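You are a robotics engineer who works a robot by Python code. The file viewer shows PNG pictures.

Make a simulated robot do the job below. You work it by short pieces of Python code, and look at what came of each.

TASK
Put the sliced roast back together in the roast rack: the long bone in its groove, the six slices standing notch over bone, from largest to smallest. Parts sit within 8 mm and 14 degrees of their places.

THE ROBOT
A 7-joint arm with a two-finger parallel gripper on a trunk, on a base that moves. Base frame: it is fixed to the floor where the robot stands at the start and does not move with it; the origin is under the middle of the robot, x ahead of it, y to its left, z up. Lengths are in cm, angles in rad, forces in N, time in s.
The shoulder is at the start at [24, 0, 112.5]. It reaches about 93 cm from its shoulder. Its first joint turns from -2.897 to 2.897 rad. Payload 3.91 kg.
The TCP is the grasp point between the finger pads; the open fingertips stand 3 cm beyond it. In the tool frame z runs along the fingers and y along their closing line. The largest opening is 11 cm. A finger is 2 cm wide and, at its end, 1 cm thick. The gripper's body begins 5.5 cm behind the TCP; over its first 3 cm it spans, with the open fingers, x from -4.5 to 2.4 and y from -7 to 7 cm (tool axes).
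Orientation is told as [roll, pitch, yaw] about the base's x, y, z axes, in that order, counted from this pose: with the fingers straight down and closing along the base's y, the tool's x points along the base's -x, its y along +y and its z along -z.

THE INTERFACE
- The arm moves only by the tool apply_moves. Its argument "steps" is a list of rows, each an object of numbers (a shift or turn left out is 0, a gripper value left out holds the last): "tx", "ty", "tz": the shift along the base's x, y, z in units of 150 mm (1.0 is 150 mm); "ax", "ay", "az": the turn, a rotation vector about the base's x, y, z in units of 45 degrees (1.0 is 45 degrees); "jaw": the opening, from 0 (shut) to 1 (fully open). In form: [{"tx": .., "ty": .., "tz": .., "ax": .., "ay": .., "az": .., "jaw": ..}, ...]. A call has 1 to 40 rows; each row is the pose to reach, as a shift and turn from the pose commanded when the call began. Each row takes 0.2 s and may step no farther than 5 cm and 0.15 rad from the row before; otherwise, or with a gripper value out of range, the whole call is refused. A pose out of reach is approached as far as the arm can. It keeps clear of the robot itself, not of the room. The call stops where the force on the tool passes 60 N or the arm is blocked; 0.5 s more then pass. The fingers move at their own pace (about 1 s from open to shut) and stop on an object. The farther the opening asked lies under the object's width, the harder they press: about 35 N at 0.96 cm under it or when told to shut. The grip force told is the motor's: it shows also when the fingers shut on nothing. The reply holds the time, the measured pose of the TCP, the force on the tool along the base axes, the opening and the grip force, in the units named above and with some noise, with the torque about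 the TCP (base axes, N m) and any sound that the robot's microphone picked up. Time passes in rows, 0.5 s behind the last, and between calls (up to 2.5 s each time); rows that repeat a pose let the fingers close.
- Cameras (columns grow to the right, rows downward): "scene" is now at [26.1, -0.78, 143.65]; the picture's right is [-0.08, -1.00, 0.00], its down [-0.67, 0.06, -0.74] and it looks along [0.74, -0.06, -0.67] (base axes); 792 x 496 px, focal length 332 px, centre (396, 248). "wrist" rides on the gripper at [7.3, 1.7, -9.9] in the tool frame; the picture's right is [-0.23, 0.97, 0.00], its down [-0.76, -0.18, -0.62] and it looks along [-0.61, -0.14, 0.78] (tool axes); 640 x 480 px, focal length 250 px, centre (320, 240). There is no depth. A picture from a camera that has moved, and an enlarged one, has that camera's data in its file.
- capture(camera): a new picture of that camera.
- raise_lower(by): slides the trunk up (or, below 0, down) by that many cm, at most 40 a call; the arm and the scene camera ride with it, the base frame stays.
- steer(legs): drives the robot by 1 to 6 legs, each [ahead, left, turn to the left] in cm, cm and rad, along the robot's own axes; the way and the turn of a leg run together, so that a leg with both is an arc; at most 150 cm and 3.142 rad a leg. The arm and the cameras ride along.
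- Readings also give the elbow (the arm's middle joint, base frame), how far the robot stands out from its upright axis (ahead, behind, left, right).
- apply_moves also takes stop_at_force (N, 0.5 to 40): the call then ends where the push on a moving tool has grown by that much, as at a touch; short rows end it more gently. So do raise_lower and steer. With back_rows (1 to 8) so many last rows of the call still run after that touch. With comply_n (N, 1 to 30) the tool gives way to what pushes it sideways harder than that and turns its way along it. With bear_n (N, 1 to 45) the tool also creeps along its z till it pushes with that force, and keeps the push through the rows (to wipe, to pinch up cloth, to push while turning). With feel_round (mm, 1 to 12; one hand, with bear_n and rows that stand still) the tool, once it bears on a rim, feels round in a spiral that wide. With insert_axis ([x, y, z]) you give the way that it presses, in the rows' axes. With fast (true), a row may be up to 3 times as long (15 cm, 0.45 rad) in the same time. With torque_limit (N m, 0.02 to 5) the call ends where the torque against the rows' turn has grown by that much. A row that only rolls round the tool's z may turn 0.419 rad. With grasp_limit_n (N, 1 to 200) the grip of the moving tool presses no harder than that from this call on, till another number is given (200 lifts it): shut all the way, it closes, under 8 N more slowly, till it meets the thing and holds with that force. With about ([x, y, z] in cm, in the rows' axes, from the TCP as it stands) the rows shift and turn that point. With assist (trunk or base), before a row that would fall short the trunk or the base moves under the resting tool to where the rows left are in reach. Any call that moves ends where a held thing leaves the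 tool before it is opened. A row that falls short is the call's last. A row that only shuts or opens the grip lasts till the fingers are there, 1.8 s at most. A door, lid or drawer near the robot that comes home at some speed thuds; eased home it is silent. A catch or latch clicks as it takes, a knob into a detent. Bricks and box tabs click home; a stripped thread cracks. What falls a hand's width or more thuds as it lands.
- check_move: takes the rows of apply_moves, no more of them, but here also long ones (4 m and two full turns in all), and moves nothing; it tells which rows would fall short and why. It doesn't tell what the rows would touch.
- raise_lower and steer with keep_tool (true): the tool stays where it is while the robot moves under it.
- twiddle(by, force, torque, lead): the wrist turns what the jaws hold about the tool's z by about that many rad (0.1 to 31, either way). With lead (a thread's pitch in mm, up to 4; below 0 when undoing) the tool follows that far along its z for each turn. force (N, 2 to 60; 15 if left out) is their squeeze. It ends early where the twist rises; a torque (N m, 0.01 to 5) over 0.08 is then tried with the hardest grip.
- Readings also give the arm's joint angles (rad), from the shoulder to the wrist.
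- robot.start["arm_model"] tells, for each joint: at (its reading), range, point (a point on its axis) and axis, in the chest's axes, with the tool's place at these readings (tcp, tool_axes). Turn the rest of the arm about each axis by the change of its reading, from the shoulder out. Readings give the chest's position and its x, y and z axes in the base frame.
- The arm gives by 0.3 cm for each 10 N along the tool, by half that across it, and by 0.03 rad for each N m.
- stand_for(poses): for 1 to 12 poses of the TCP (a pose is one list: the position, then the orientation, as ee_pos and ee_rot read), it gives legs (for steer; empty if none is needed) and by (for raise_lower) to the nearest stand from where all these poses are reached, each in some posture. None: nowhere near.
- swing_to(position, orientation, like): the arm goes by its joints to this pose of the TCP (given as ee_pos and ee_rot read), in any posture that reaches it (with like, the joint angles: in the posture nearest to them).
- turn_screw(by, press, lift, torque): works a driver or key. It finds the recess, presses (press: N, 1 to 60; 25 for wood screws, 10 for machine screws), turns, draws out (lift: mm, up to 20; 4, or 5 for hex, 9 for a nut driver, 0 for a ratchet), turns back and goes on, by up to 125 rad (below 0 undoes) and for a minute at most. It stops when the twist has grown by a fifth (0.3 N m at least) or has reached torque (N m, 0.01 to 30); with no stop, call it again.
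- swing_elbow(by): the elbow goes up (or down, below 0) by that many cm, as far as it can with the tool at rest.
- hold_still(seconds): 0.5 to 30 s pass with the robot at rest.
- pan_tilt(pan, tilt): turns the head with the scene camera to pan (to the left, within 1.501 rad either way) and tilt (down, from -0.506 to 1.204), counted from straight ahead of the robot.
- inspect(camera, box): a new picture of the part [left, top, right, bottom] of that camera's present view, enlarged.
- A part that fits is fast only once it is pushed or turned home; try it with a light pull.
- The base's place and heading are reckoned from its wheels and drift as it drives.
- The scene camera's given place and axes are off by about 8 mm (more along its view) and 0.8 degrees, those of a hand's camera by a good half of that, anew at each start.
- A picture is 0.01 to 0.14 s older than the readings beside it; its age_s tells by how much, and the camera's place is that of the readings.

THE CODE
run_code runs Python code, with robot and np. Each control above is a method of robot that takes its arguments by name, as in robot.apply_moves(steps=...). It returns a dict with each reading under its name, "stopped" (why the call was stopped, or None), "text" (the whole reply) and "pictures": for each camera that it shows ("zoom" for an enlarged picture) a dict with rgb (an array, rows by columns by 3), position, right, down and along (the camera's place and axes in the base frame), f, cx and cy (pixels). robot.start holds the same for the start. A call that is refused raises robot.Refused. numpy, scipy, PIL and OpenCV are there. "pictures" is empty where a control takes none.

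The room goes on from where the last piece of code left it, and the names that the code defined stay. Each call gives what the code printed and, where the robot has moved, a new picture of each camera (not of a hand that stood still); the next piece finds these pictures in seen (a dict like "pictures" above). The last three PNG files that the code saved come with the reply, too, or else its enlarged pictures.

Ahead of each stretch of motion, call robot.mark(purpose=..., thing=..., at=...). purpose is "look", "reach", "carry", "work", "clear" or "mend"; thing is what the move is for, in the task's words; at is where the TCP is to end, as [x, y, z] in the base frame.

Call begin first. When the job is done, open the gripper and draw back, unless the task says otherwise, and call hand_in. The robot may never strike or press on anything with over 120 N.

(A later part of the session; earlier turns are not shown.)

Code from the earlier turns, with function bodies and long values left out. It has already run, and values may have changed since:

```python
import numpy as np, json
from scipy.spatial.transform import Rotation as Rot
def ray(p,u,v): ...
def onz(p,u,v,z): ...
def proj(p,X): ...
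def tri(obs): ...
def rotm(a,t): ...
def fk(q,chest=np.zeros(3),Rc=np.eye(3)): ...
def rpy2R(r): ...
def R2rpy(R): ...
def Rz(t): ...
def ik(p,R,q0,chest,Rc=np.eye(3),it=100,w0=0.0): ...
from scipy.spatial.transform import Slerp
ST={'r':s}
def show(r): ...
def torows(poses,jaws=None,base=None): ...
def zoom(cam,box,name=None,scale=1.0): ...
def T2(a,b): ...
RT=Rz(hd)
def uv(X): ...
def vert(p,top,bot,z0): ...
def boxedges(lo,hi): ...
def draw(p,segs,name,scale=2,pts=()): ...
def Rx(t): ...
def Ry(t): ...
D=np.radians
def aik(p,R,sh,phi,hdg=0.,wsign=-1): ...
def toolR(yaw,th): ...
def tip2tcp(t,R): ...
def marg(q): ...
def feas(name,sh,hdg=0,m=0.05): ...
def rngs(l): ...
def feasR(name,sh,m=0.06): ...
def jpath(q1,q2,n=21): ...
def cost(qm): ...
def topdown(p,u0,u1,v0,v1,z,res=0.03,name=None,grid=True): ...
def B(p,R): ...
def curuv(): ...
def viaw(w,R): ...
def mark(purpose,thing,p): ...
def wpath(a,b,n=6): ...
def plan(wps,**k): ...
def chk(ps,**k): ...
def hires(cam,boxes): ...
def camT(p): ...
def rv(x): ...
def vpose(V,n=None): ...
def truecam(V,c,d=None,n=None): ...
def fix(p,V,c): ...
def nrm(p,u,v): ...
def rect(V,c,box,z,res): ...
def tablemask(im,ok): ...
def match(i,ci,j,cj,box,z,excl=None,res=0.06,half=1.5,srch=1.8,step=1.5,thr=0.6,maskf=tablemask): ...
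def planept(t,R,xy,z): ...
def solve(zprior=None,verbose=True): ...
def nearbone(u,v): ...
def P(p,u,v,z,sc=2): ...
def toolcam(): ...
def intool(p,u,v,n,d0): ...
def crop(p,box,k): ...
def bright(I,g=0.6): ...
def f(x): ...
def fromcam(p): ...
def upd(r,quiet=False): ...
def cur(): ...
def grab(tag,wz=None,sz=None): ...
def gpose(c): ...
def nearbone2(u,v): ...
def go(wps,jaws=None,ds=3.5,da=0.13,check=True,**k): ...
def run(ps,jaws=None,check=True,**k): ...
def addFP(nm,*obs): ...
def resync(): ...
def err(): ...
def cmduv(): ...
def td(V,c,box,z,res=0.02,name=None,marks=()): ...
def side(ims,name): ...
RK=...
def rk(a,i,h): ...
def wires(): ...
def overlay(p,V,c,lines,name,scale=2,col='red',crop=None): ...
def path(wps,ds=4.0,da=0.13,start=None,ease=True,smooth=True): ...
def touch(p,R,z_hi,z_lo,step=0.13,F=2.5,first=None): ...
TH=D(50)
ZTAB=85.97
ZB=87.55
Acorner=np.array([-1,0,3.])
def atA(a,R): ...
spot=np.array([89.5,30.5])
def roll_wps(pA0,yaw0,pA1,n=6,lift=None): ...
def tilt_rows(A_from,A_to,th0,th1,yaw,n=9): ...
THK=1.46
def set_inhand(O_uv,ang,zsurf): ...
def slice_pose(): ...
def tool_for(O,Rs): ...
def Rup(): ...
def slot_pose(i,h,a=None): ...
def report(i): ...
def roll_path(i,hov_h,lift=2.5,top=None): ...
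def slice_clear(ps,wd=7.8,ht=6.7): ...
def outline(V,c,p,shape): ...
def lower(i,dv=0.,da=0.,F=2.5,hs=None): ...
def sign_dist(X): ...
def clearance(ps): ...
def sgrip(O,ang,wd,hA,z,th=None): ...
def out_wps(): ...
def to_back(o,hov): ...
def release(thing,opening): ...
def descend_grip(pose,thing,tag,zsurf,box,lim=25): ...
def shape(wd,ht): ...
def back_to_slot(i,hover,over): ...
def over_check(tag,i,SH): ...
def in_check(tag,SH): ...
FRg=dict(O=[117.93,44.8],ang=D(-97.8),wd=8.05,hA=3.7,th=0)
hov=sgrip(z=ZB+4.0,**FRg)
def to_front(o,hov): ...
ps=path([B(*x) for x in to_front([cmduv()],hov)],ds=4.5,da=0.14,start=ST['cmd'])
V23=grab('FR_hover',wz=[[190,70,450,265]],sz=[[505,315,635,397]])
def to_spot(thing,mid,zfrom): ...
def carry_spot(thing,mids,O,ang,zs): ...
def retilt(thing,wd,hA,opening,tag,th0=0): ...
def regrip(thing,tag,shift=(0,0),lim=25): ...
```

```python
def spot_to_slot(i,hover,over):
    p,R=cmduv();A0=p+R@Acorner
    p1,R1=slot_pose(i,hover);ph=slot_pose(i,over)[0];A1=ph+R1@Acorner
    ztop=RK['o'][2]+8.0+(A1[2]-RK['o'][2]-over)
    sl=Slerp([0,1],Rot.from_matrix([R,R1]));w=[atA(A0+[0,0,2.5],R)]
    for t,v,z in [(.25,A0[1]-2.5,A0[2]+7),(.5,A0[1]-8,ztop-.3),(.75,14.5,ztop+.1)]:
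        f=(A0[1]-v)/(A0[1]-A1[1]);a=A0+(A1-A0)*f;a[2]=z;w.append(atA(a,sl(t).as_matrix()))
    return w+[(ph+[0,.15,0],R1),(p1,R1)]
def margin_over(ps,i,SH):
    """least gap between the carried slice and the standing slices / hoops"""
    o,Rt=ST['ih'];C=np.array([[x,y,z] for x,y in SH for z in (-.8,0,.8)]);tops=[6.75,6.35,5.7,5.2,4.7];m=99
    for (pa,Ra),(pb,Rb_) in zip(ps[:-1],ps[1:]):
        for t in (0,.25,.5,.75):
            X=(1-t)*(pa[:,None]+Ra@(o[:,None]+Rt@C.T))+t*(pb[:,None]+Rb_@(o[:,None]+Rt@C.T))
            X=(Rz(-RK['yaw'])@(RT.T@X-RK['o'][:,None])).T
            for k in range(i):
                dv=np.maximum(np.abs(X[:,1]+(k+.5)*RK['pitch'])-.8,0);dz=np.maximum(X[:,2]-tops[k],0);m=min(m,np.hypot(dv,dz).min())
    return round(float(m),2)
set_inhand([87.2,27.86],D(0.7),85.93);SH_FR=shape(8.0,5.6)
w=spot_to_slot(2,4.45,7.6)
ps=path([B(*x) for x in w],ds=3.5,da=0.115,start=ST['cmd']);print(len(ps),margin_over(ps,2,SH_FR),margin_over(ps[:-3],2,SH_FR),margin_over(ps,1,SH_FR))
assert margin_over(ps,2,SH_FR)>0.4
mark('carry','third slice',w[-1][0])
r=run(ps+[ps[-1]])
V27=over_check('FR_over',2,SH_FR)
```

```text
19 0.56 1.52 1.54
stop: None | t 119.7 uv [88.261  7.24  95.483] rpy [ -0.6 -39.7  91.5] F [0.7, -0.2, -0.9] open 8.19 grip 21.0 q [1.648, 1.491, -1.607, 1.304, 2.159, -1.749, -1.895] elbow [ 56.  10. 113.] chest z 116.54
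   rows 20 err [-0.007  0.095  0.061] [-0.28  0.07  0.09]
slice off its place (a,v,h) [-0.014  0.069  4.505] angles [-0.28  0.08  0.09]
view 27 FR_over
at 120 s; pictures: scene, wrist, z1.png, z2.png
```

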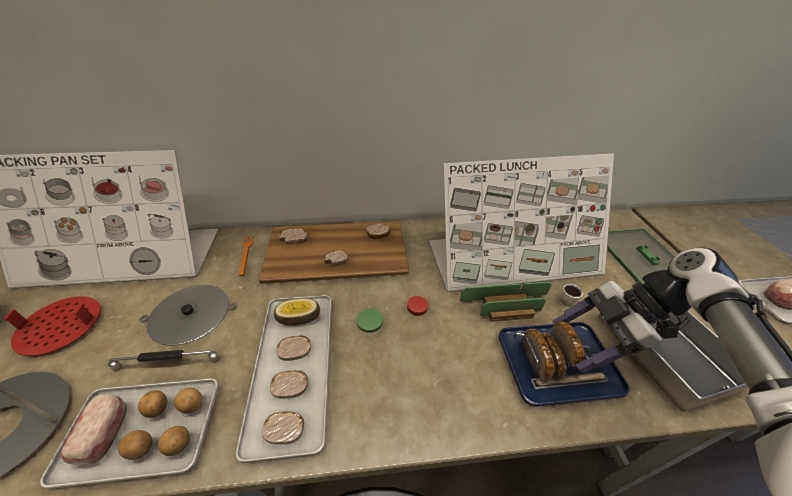

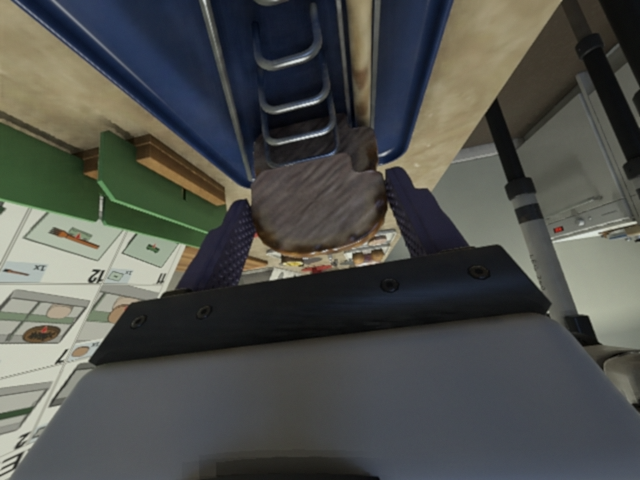

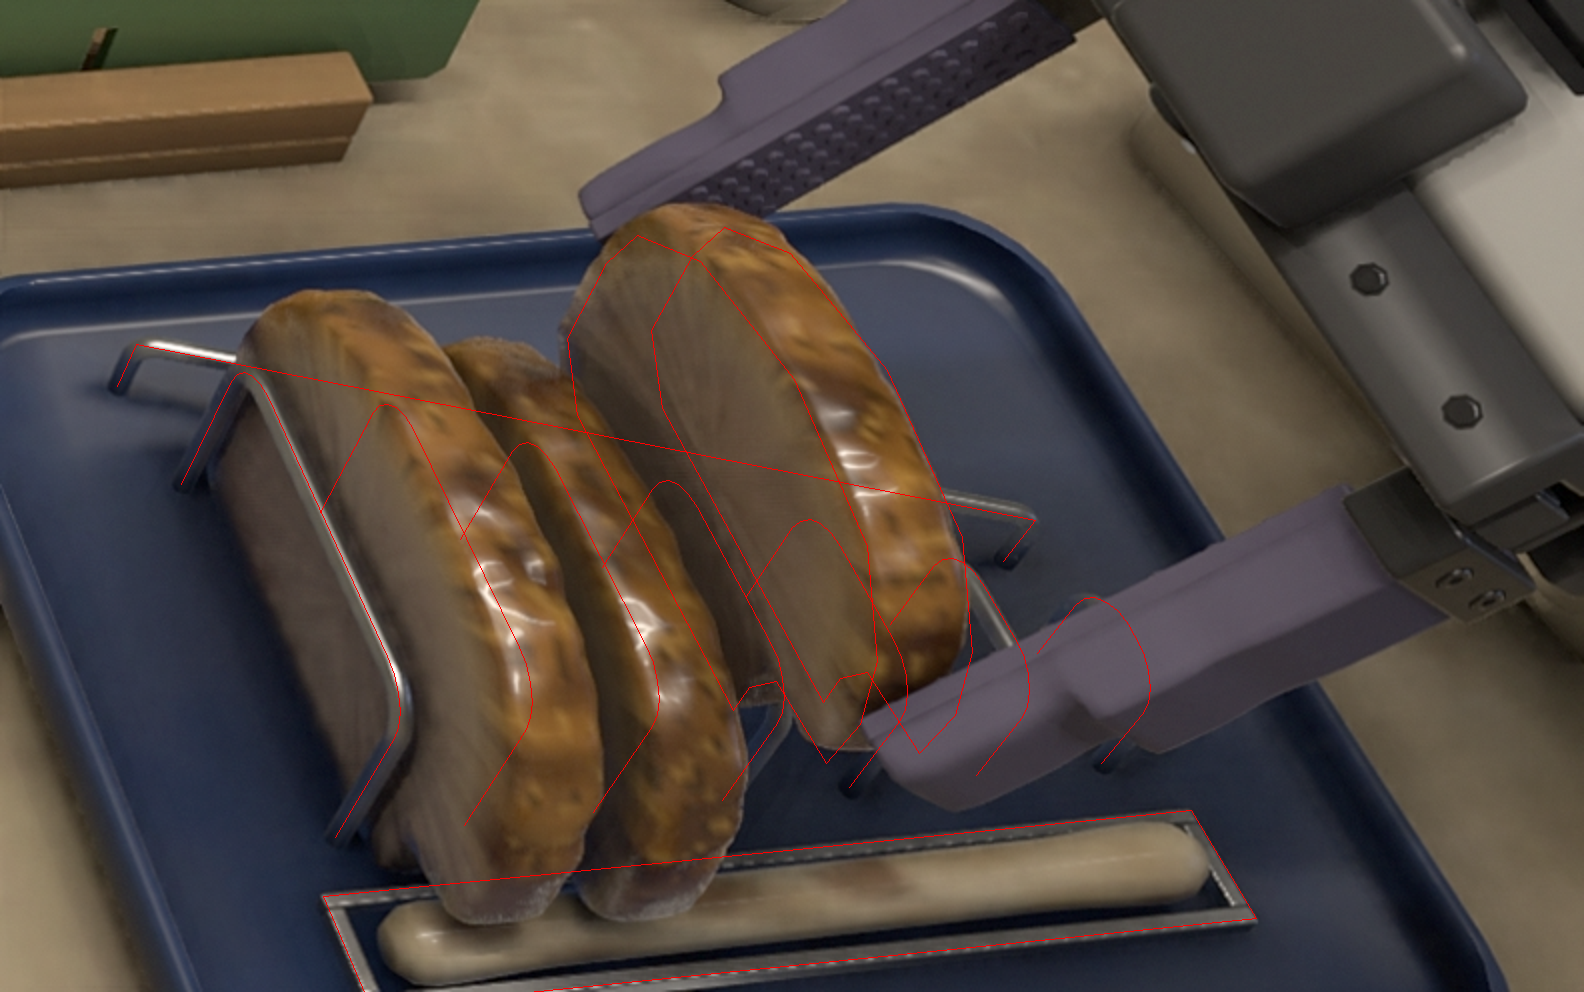

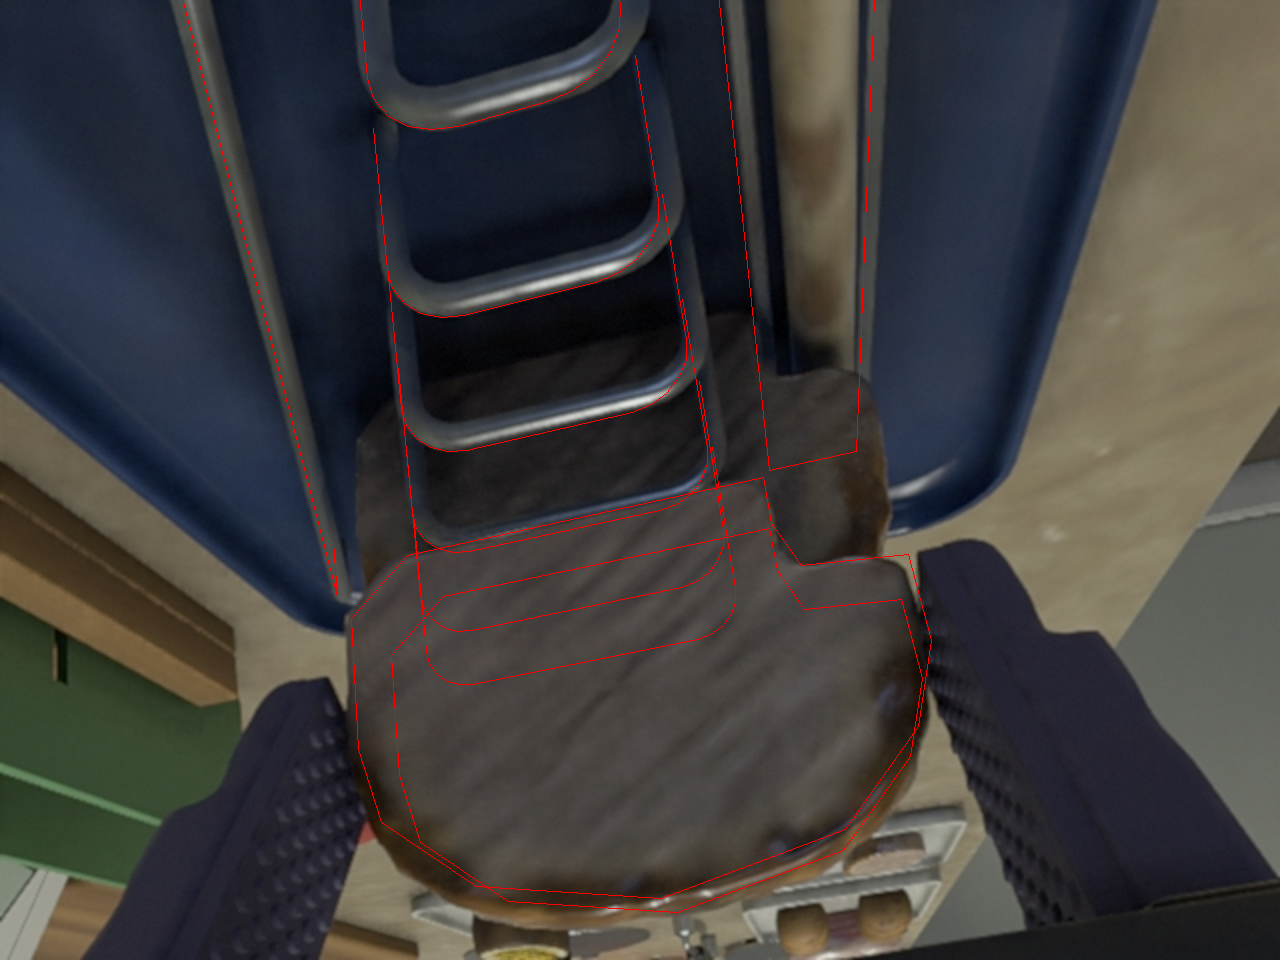

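```python
mark('carry','third slice',slot_pose(2,0)[0])
r=lower(2,dv=-0.08,da=0.22,F=3.5)
V28=in_check('FR_in',SH_FR)
```

```text
slice off its place (a,v,h) [-0.014  0.069  4.505] angles [-0.28  0.08  0.09]
stop: stopped in row 15: the force on the tool changed by as much as was asked; the commanded pose now lies on the row's line, as far along as the tool got | t 123.2 uv [88.152  7.1   91.187] rpy [ -0.6 -39.7  91.5] F [-0.3, -0.5, 0.1] open 8.19 grip 20.9 q [1.641, 1.431, -1.642, 1.276, 2.105, -1.717, -1.939] elbow [ 56.  10. 111.] chest z 116.51
slice off its place (a,v,h) [-0.122 -0.063  0.21 ] angles [-0.22  0.04  0.06]
view 28 FR_in
at 123 s; pictures: scene, wrist, z1.png, z2.png
```

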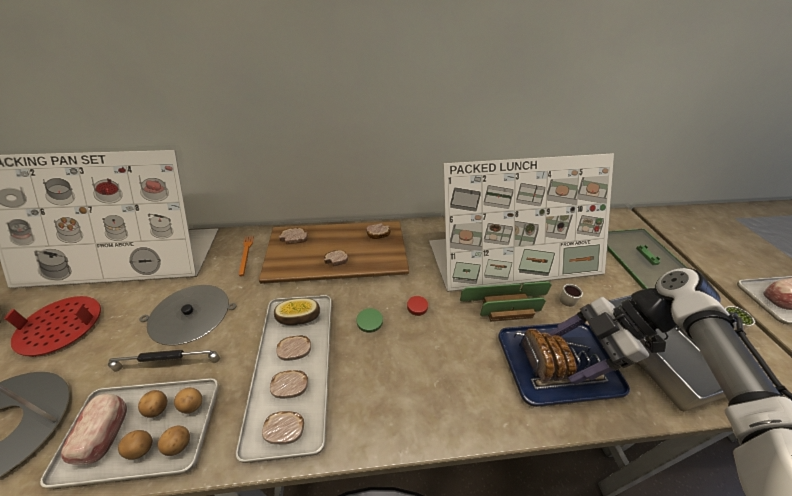

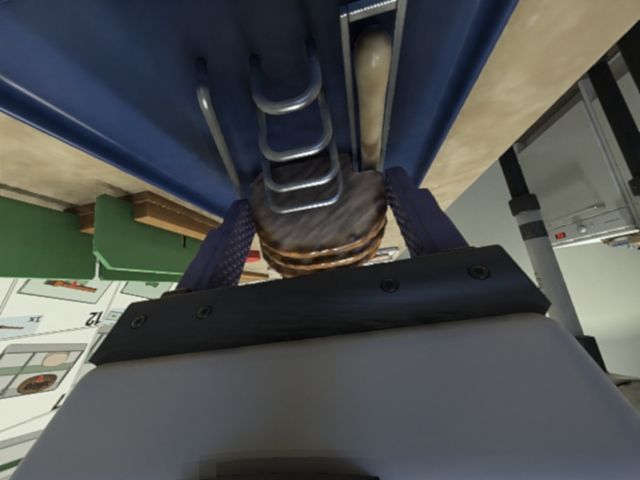

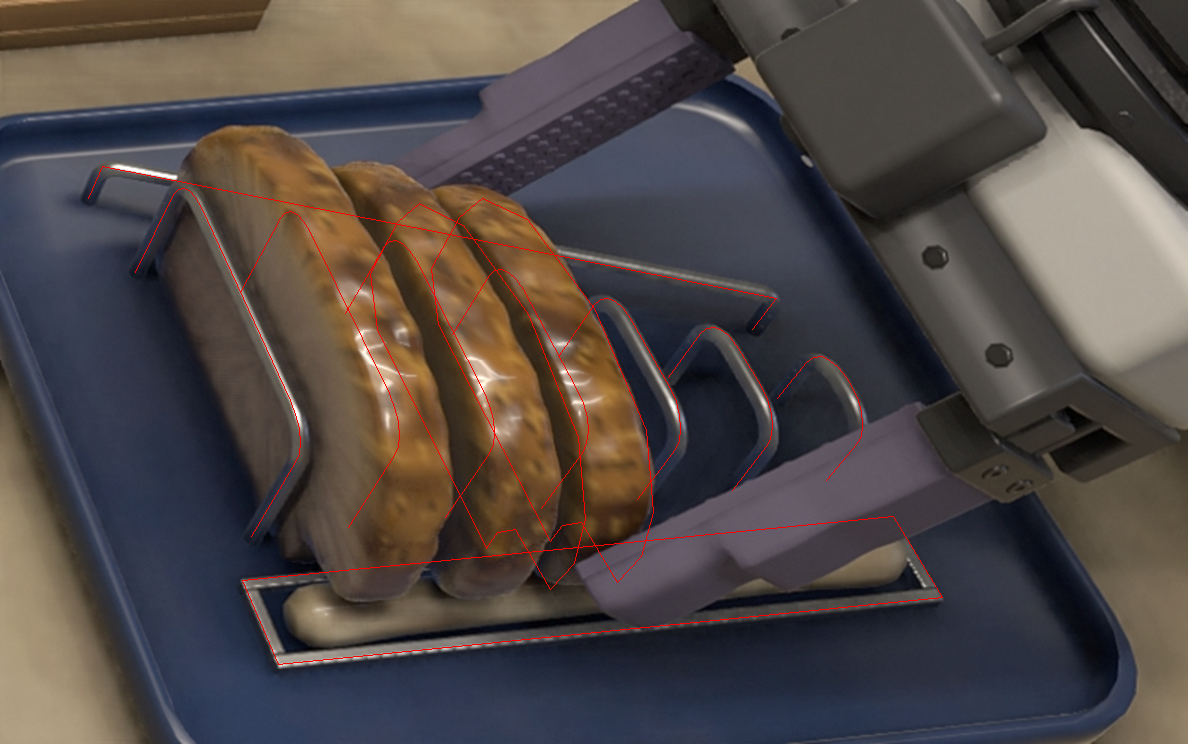

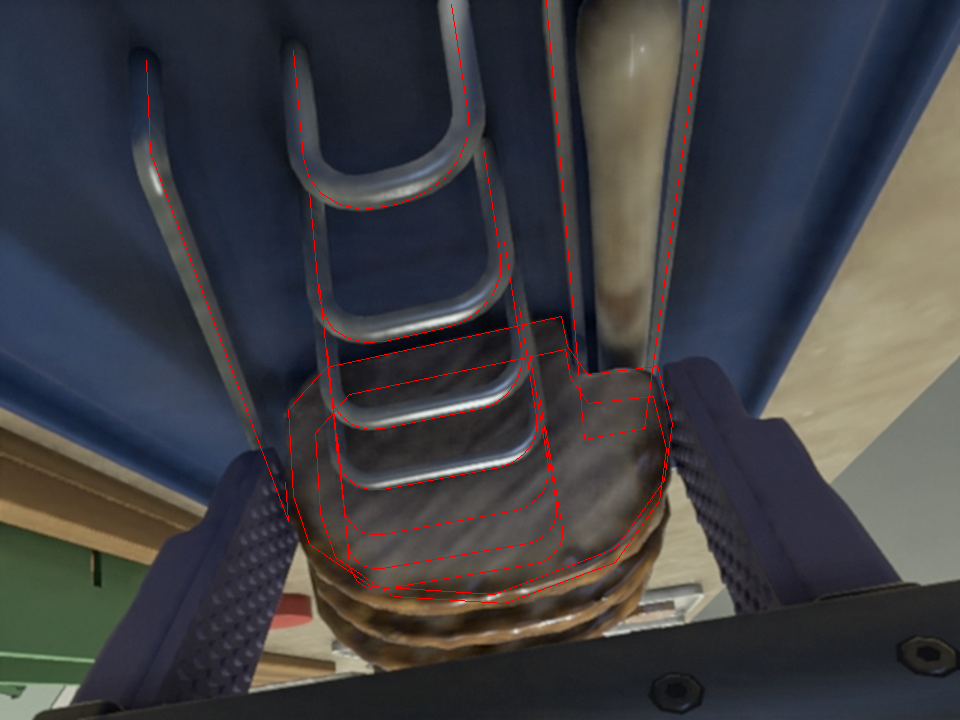

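```python
th0=D(-20);lift0=-2*np.sin(th0)
BLg=dict(O=[127.15,67.45],ang=D(-83.8),wd=7.3,hA=3.55,th=th0)
hov=sgrip(z=ZB+lift0+4.0,**BLg);fin=sgrip(z=ZB+lift0-0.3,**BLg)
def to_far(o,hov):
    sl=Slerp([0,1],Rot.from_matrix([o[-1][1],hov[1]]))
    return [(np.array([90.5,20,102.]),sl(.2).as_matrix()),(np.array([99,40,102.5]),sl(.55).as_matrix()),(np.array([hov[0][0]-11,hov[0][1]-7,99.5]),sl(.92).as_matrix()),hov]
o=out_wps();ps=path([B(*x) for x in o+to_far(o,hov)+[fin]],ds=4.5,da=0.14,start=ST['cmd']);print(len(ps),clearance(ps))
t=robot.check_move(steps=torows(ps,base=ST['cmd']))['text'];print(t)
if t.startswith('every'):
    r=release('third slice',9.2)
    mark('reach','fourth slice',hov[0])
    ps=path([B(*x) for x in to_far([cmduv()],hov)],ds=4.5,da=0.14,start=ST['cmd'])
    r=run(ps,jaws=8.8/11)
    V29=grab('BL_hover',wz=[[190,70,450,265]],sz=[[505,315,635,397]])
    overlay(V29['sz'][0],V29,'s',wires(),'z1.png',scale=1.5)
    td(V29,'w',(124,135,60,72),ZB+THK,0.016,'z2.png');
```

```text
23 {'sign': 11.2, 'wall': 5.9, 'low': 93.8}
every row is in reach
stop: None | t 124.0 uv [88.155  7.09  91.187] rpy [ -0.6 -39.7  91.5] F [0.9, -0.7, 0.3] open 9.18 grip 0.1 q [1.642, 1.431, -1.642, 1.276, 2.105, -1.717, -1.939] elbow [ 56.  10. 111.] chest z 116.51
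stop: None | t 125.2 uv [87.858  5.483 97.911] rpy [ -0.6 -39.7  91.3] F [0.5, 0.1, -0.3] open 9.18 grip 0.1 q [1.639, 1.527, -1.574, 1.248, 2.182, -1.81, -1.911] elbow [ 56.  10. 114.] chest z 115.93
   rows 3 err [-0.294 -0.117  0.224] [-0.02  0.05 -0.14]
stop: None | t 129.9 uv [128.958  65.753  94.701] rpy [  0.  -20.    6.4] F [0.5, 0.3, -0.4] open 8.79 grip 0.1 q [0.084, 1.655, -1.848, 0.777, 1.632, -1.145, 0.6] elbow [ 91.  46. 118.] chest z 115.76
   rows 21 err [ 0.027  0.021 -0.01 ] [ 0.03 -0.04  0.18]
view 29 BL_hover
at 130 s; pictures: scene, wrist, z1.png, z2.png
```

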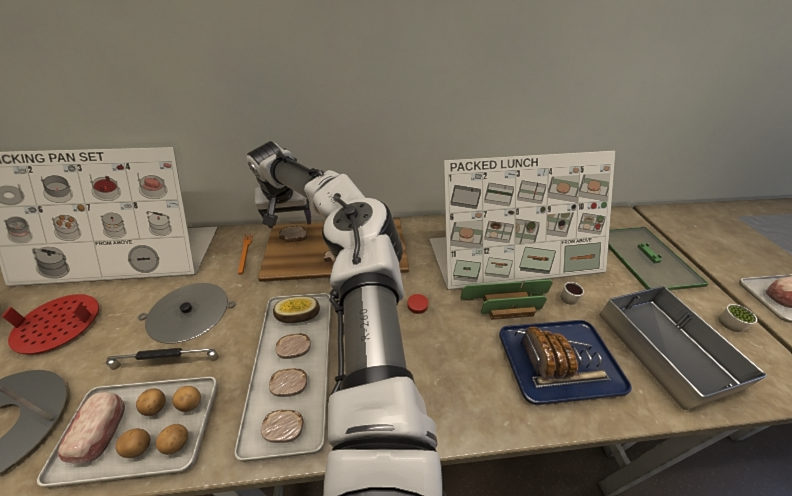

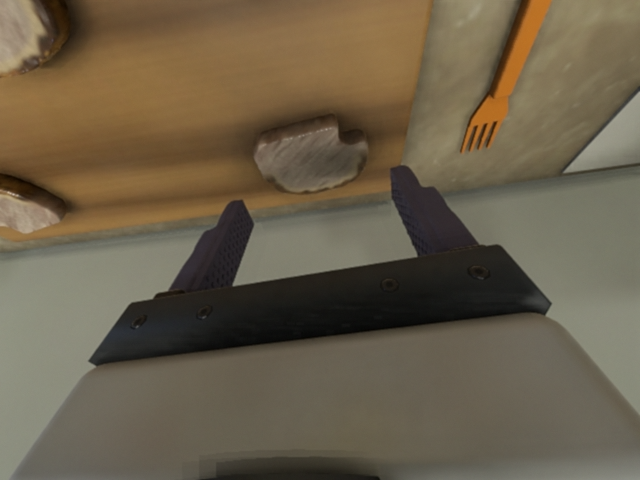

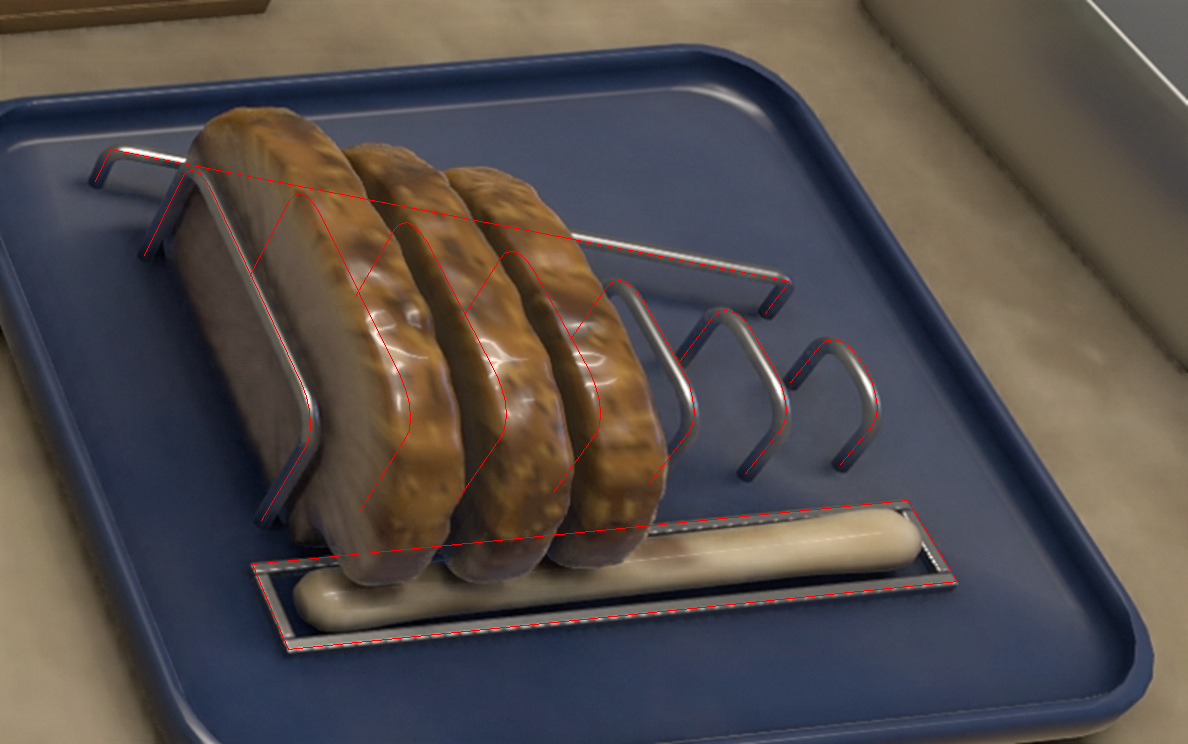

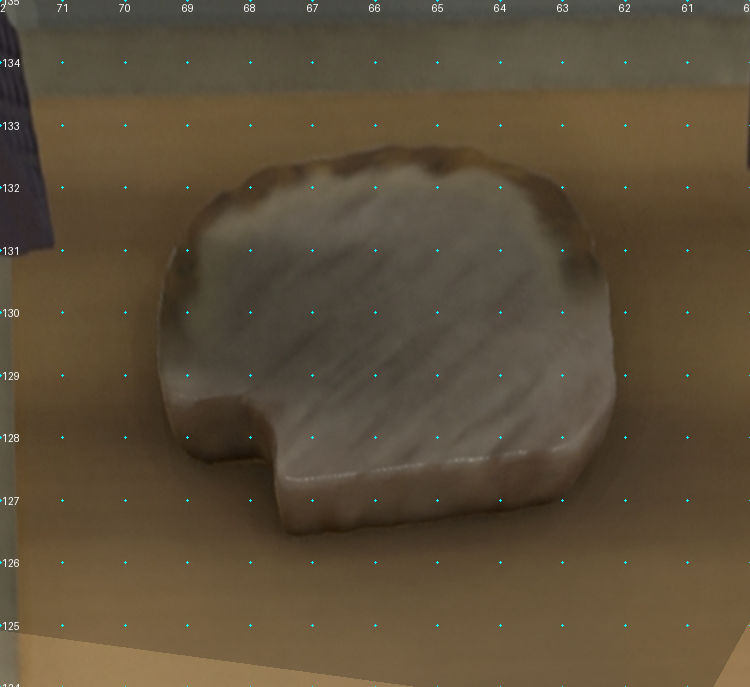

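```python
def tilt_rows(A_from,A_to,th0,th1,yaw,n=9):
    out=[];zs=A_from[2]-max(0,-2*np.sin(th0))
    for t in np.linspace(0,1,n+2)[1:]:
        s_=t*t*(3-2*t)*.5+t*.5;th=th0+(th1-th0)*s_
        a=A_from+(A_to-A_from)*s_;a[2]=zs+(A_to[2]-zs)*min(1,t*5)+max(0,-2*np.sin(th))
        out.append(B(*atA(a,toolR(yaw,th))))
    return out
BLg.update(O=[127.25,67.58],ang=D(-83.3),wd=7.25)
V30=descend_grip(sgrip(z=ZB+lift0,**BLg),'fourth slice','BL_grip',ZB,(124,135,60,72),lim=22)
assert 7.1<ST['r']['opening']<7.7
zs=min((curuv()[0]+curuv()[1]@np.array([x,0,3]))[2] for x in (-1,1));print(zs)
carry_spot('fourth slice',[([112,55,98],.25),([95,36,95.5],.85)],BLg['O'],BLg['ang'],87.5)
V31=retilt('fourth slice',7.25,2.65,9.0,'BL_tilt',th0=th0)
```

```text
stop: stopped in row 14: the force on the tool changed by as much as was asked; the commanded pose now lies on the row's line, as far along as the tool got | t 133.2 uv [129.055  65.868  90.592] rpy [  0.1 -20.1   6.3] F [-0.9, 0.6, -0.7] open 8.79 grip 0.0 q [0.061, 1.607, -1.892, 0.737, 1.641, -1.087, 0.593] elbow [ 91.  47. 115.] chest z 115.48
lowest tip corner over the surface -0.11935565724891717
stop: None | t 134.2 uv [128.971  65.839  90.648] rpy [ -0.  -20.1   6.6] F [-0.4, -0.5, -0.7] open 7.45 grip 15.1 q [0.066, 1.609, -1.892, 0.749, 1.637, -1.086, 0.595] elbow [ 92.  47. 116.] chest z 115.48
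view 30 BL_grip
87.48753267642277
{'sign': 11.0, 'wall': 5.8, 'low': 94.0}
stop: None | t 138.3 uv [89.183 29.316 89.789] rpy [  0.1 -20.3  91.1] F [0.1, -0.6, 0.2] open 7.41 grip 20.5 q [1.637, 1.625, -1.766, 2.105, 1.855, -1.237, -1.218] elbow [ 56.  10. 116.] chest z 114.97
   rows 19 err [-0.07   0.014  0.121] [0.18 0.08 0.04]
stop: stopped in row 6: the force on the tool changed by as much as was asked; the commanded pose now lies on the row's line, as far along as the tool got | t 139.9 uv [89.347 29.265 89.082] rpy [  0.1 -20.4  91. ] F [0.2, -0.2, 0.3] open 7.41 grip 20.6 q [1.632, 1.614, -1.777, 2.101, 1.843, -1.23, -1.215] elbow [ 56.  10. 115.] chest z 114.97
height off -0.036389249184878736
stop: None | t 143.9 uv [89.045 32.256 89.096] rpy [-0.2 50.3 91.2] F [1.0, -0.1, -0.1] open 9.01 grip 0.0 q [0.895, 1.857, -2.138, 2.297, 1.223, -1.82, -0.194] elbow [ 79.  20. 123.] chest z 114.97
   rows 16 err [-0.183  0.183 -0.019] [-0.26 -0.11  0.11]
view 31 BL_tilt
expected notch corner [87.443 27.73  86.661] 1.2045483561921393
at 144 s; pictures: scene, wrist, z1.png, z2.png
```

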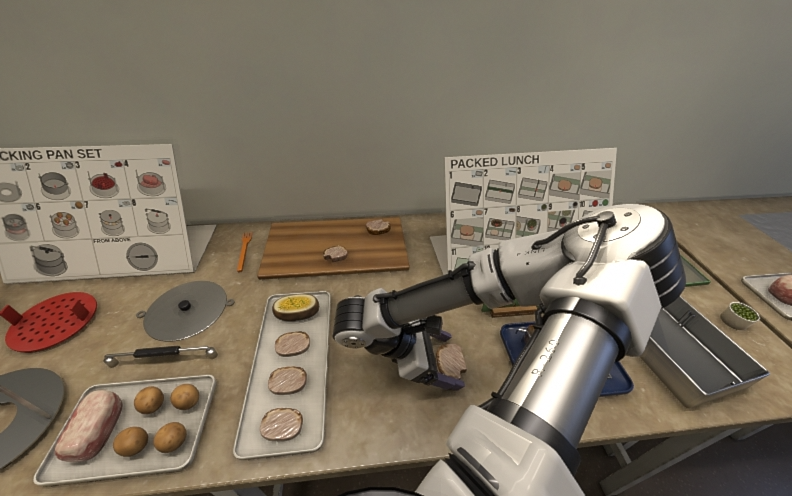

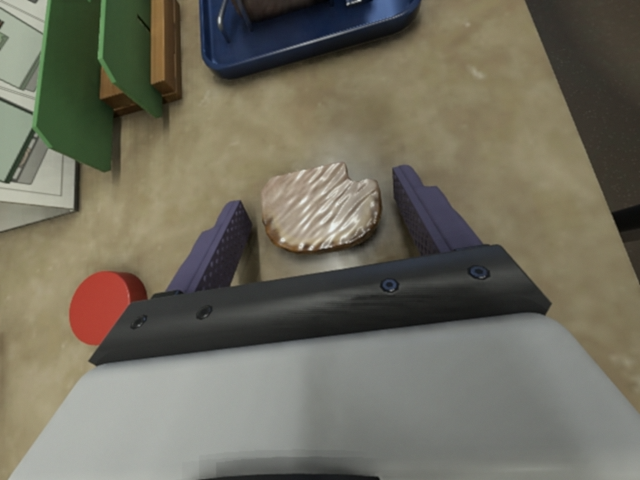

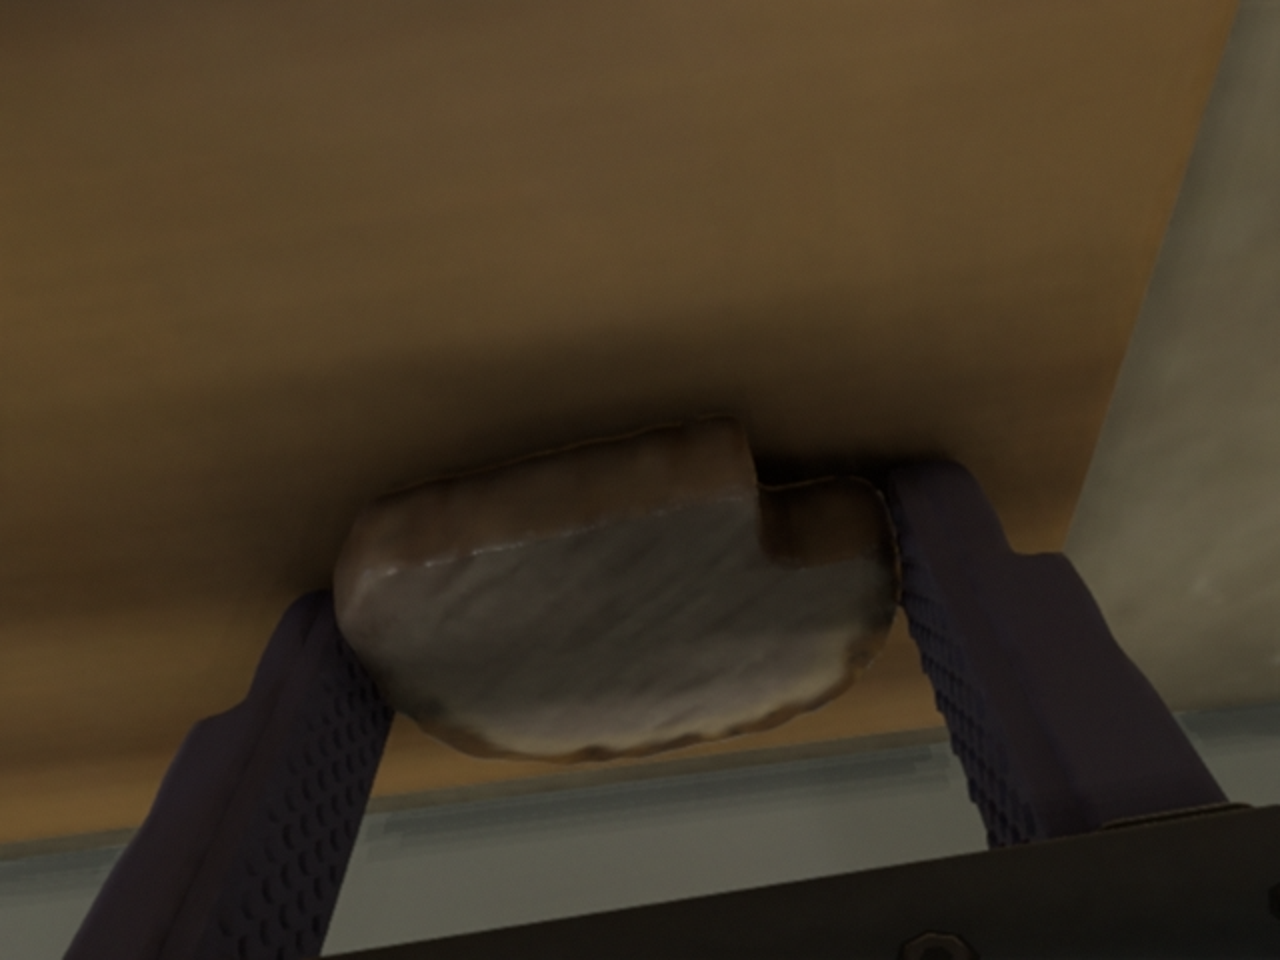

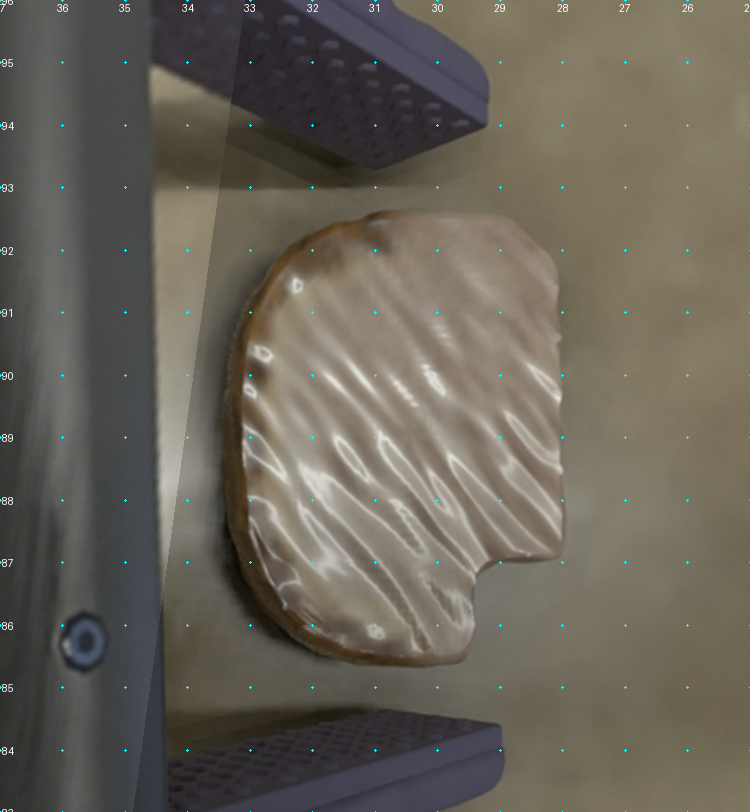

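```python
V32=regrip('fourth slice','BL_grip2',shift=(-0.08,0.03))
```

```text
stop: stopped in row 5: the force on the tool changed by as much as was asked; the commanded pose now lies on the row's line, as far along as the tool got | t 145.5 uv [89.15  32.148 88.729] rpy [-0.1 50.2 91.3] F [0.3, -0.1, 0.2] open 9.01 grip 0.2 q [0.892, 1.847, -2.147, 2.293, 1.216, -1.819, -0.19] elbow [ 79.  20. 123.] chest z 114.97
A [89.191 30.485 86.039]
stop: None | t 147.2 uv [89.15  32.148 88.729] rpy [-0.1 50.2 91.3] F [-0.1, 0.5, 0.5] open 7.44 grip 19.5 q [0.892, 1.847, -2.147, 2.293, 1.216, -1.819, -0.19] elbow [ 79.  20. 123.] chest z 114.98
A [89.192 30.486 86.039]
view 32 BL_grip2
at 147 s; pictures: scene, wrist, z2.png
```

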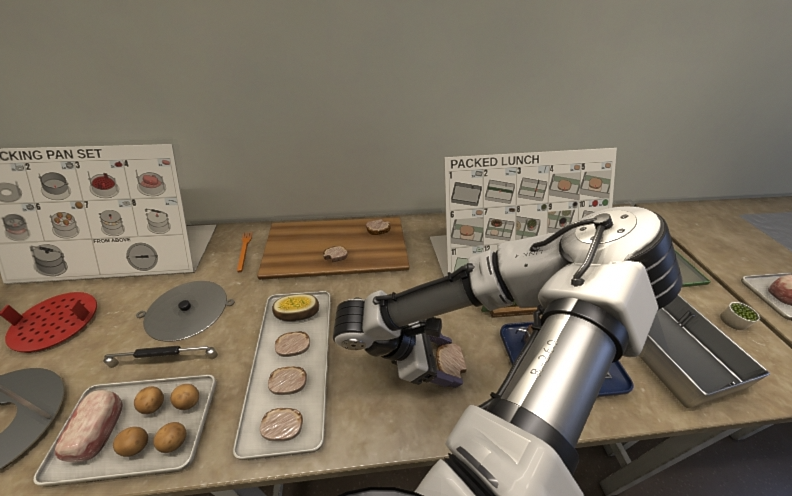

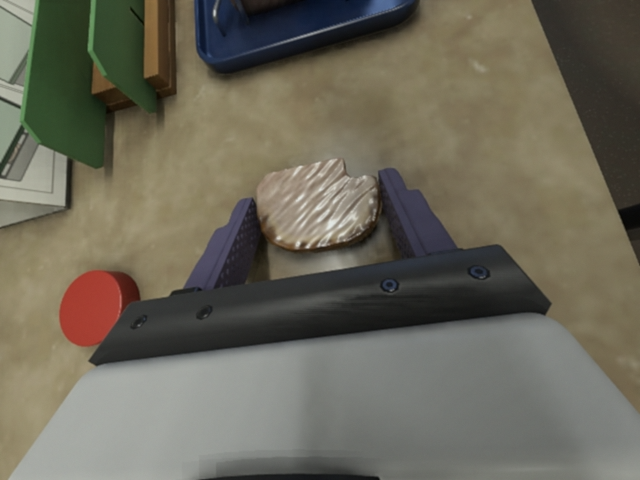

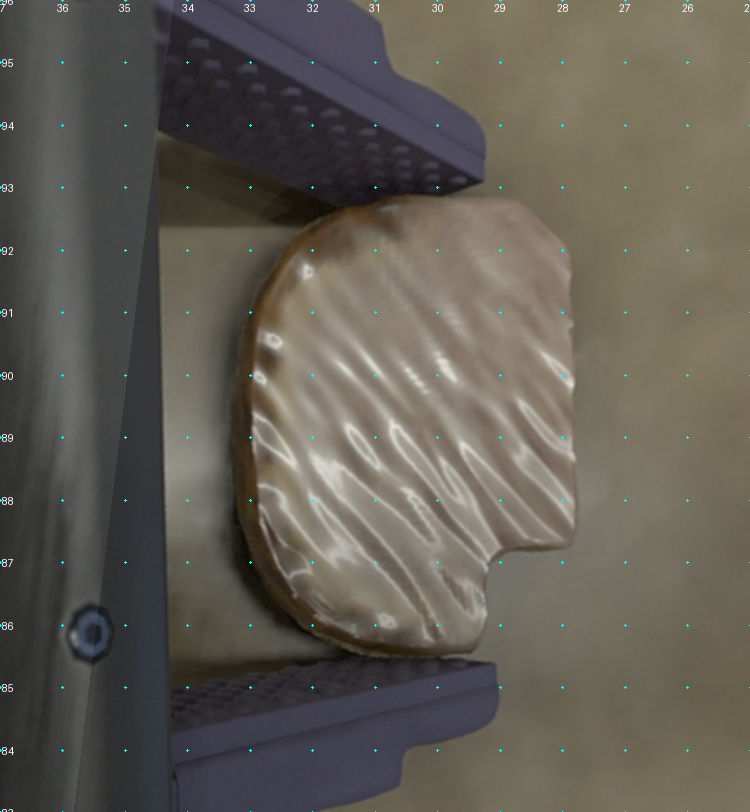

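```python
set_inhand([87.25,27.75],D(1.5),86.02);SH_BL=shape(7.28,5.2)
def spot_to_slot(i,hover,over):
    p,R=cmduv();A0=p+R@Acorner
    p1,R1=slot_pose(i,hover);ph=slot_pose(i,over)[0];A1=ph+R1@Acorner
    ztop=RK['o'][2]+8.1+(A1[2]-RK['o'][2]-over)
    sl=Slerp([0,1],Rot.from_matrix([R,R1]));w=[atA(A0+[0,0,2.5],R)]
    for t,v,z in [(.25,A0[1]-2.5,A0[2]+7),(.5,A0[1]-8,ztop-.3),(.75,(A0[1]-8+A1[1])/2-1,ztop+.2)]:
        f=(A0[1]-v)/(A0[1]-A1[1]);a=A0+(A1-A0)*f;a[2]=z;w.append(atA(a,sl(t).as_matrix()))
    return w+[(ph+[0,.1,0],R1),(p1,R1)]
w=spot_to_slot(3,4.15,7.0)
ps=path([B(*x) for x in w],ds=3.5,da=0.115,start=ST['cmd']);print(len(ps),margin_over(ps,3,SH_BL),margin_over(ps[:-3],3,SH_BL),margin_over(ps,2,SH_BL))
assert margin_over(ps,3,SH_BL)>0.4 and margin_over(ps,2,SH_BL)>1.0
mark('carry','fourth slice',w[-1][0])
r=run(ps+[ps[-1]])
V33=over_check('BL_over',3,SH_BL)
```

```text
18 0.57 1.69 1.69
stop: None | t 151.2 uv [87.902  4.995 94.854] rpy [ -0.1 -39.5  91.1] F [-0.1, 0.3, -0.6] open 7.44 grip 19.5 q [1.623, 1.45, -1.55, 1.208, 2.089, -1.824, -1.934] elbow [ 57.  10. 112.] chest z 116.23
   rows 19 err [-0.077  0.101 -0.114] [-0.33 -0.19 -0.04]
slice off its place (a,v,h) [-0.06   0.078  4.018] angles [-0.34 -0.19 -0.04]
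view 33 BL_over
at 151 s; pictures: scene, wrist, z1.png, z2.png
```

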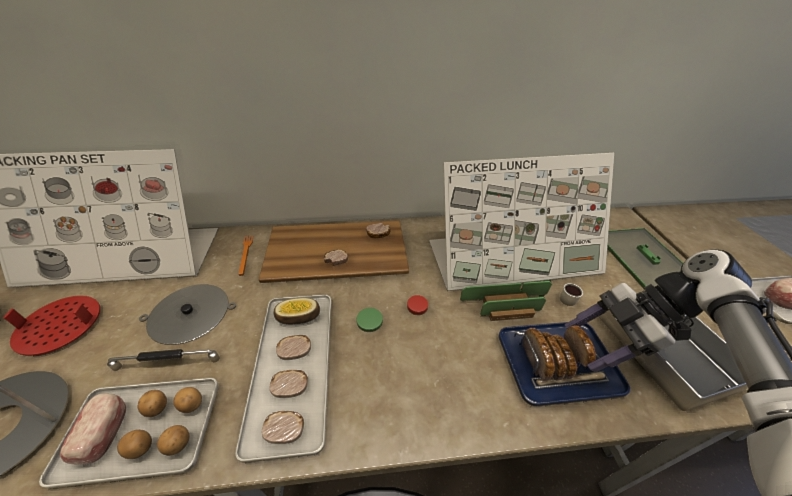

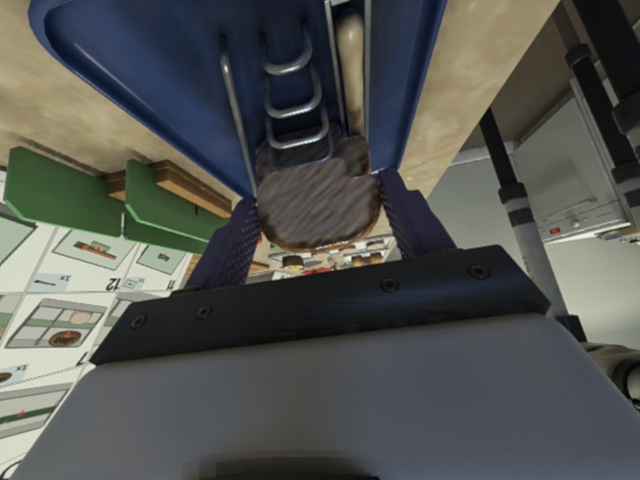

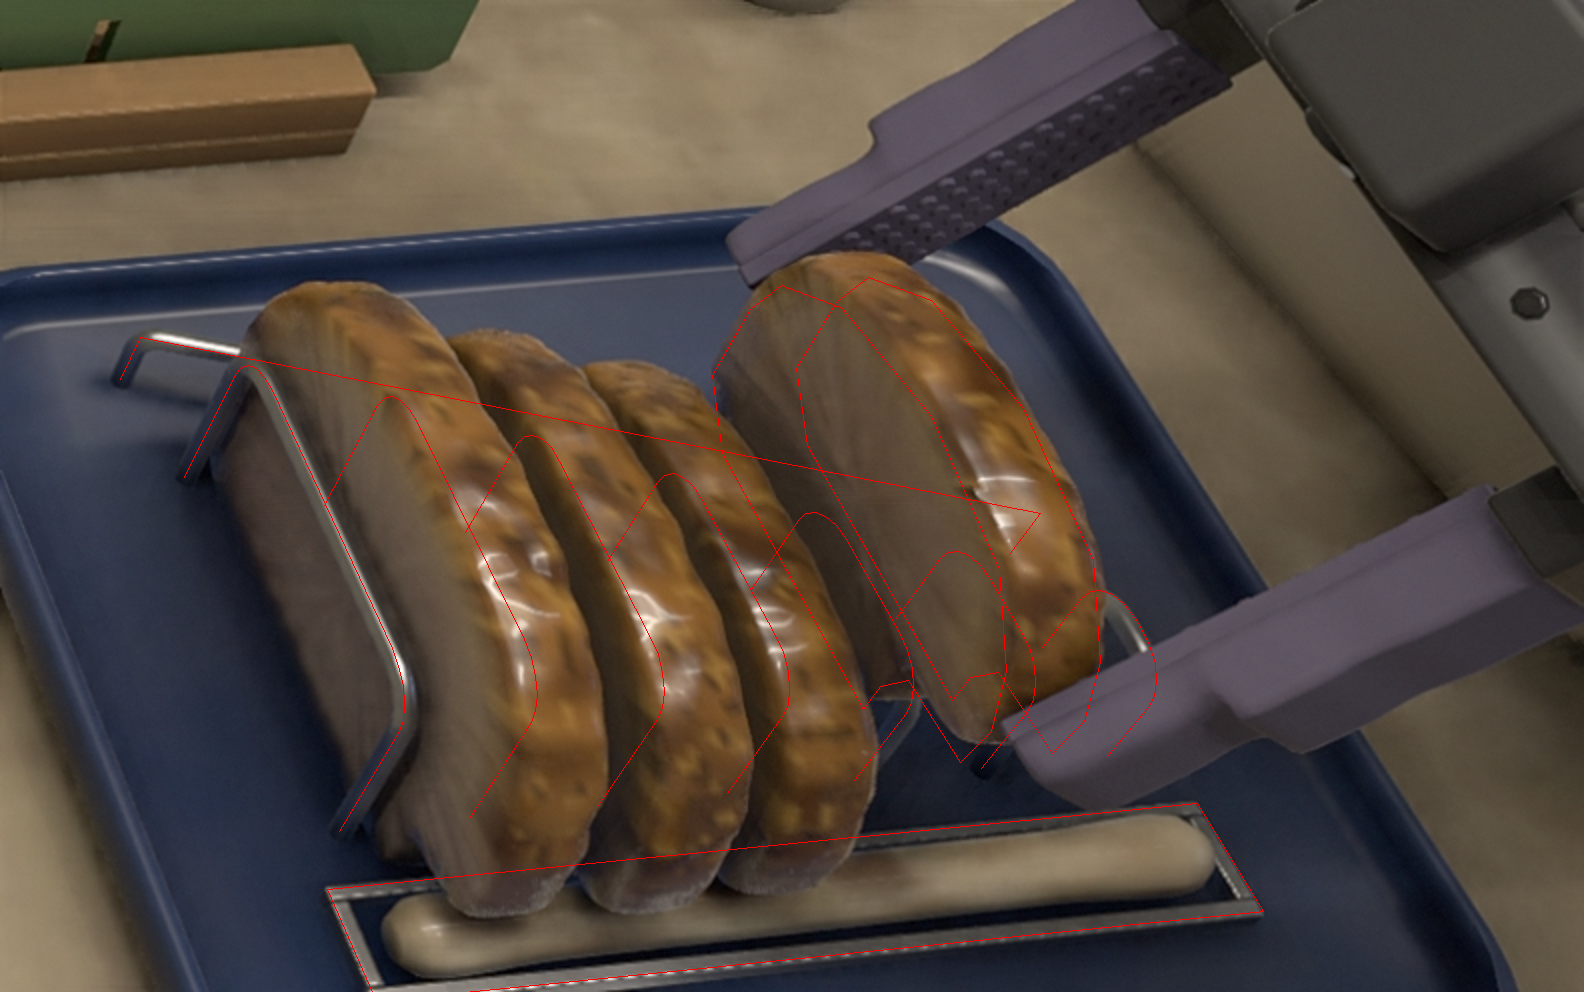

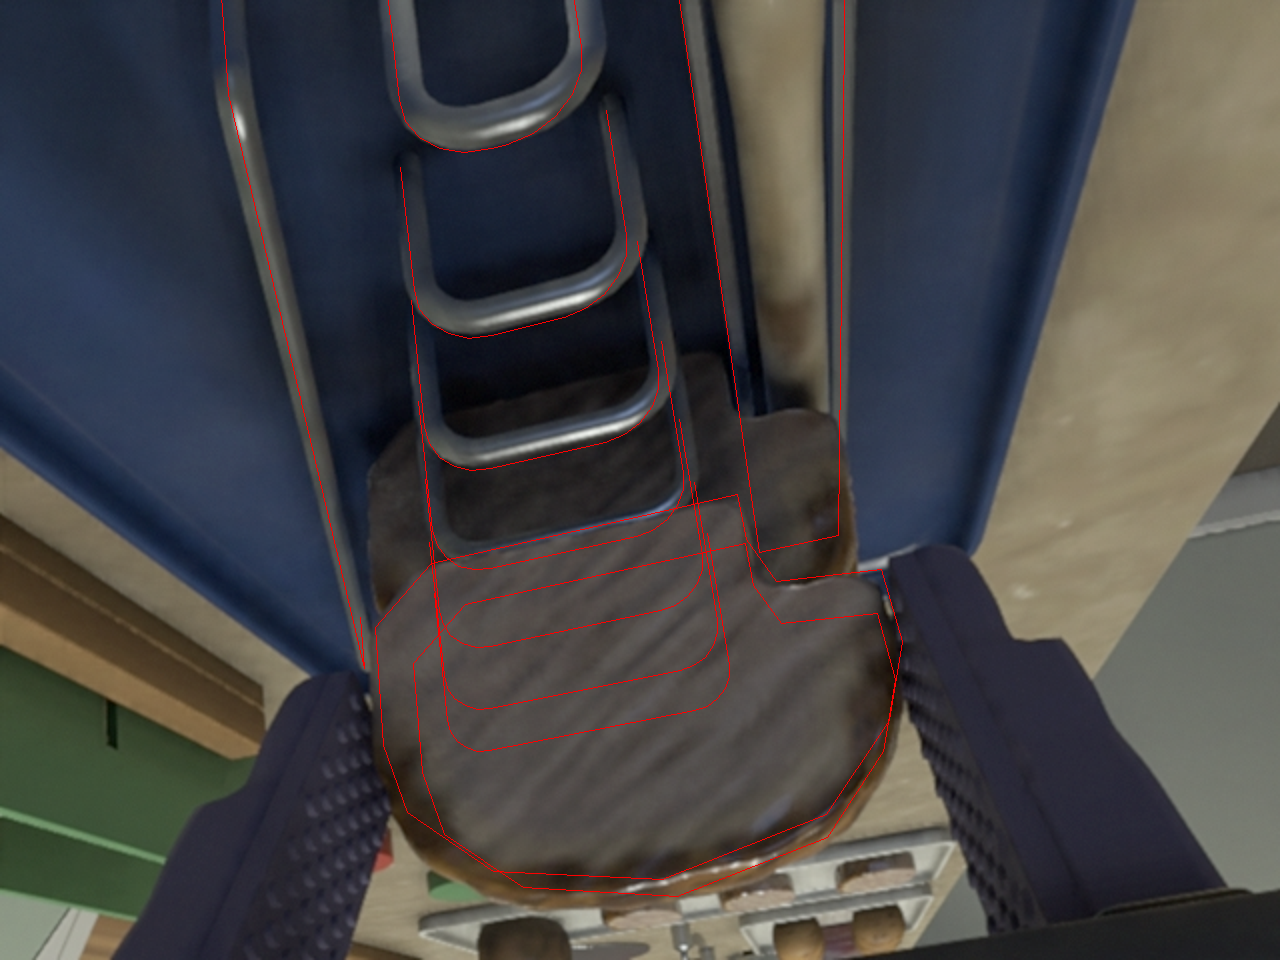

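```python
mark('carry','fourth slice',slot_pose(3,0)[0])
r=lower(3,dv=-0.12,da=0.25,F=3.5)
V34=in_check('BL_in',SH_BL)
Zc=zoom('scene',[590,300,720,390],'z3.png',1.5)
```

```text
slice off its place (a,v,h) [-0.06   0.078  4.018] angles [-0.34 -0.19 -0.04]
stop: stopped in row 16: the force on the tool changed by as much as was asked; the commanded pose now lies on the row's line, as far along as the tool got | t 154.9 uv [87.757  4.813 90.772] rpy [  0.2 -40.   90.9] F [-0.5, 0.2, 0.6] open 7.44 grip 19.5 q [1.611, 1.386, -1.567, 1.168, 2.033, -1.808, -1.974] elbow [ 57.  10. 110.] chest z 116.23
slice off its place (a,v,h) [-0.226 -0.062 -0.038] angles [ 0.17  0.04 -0.05]
view 34 BL_in
at 155 s; pictures: scene, wrist, z1.png, z2.png, z3.png
```

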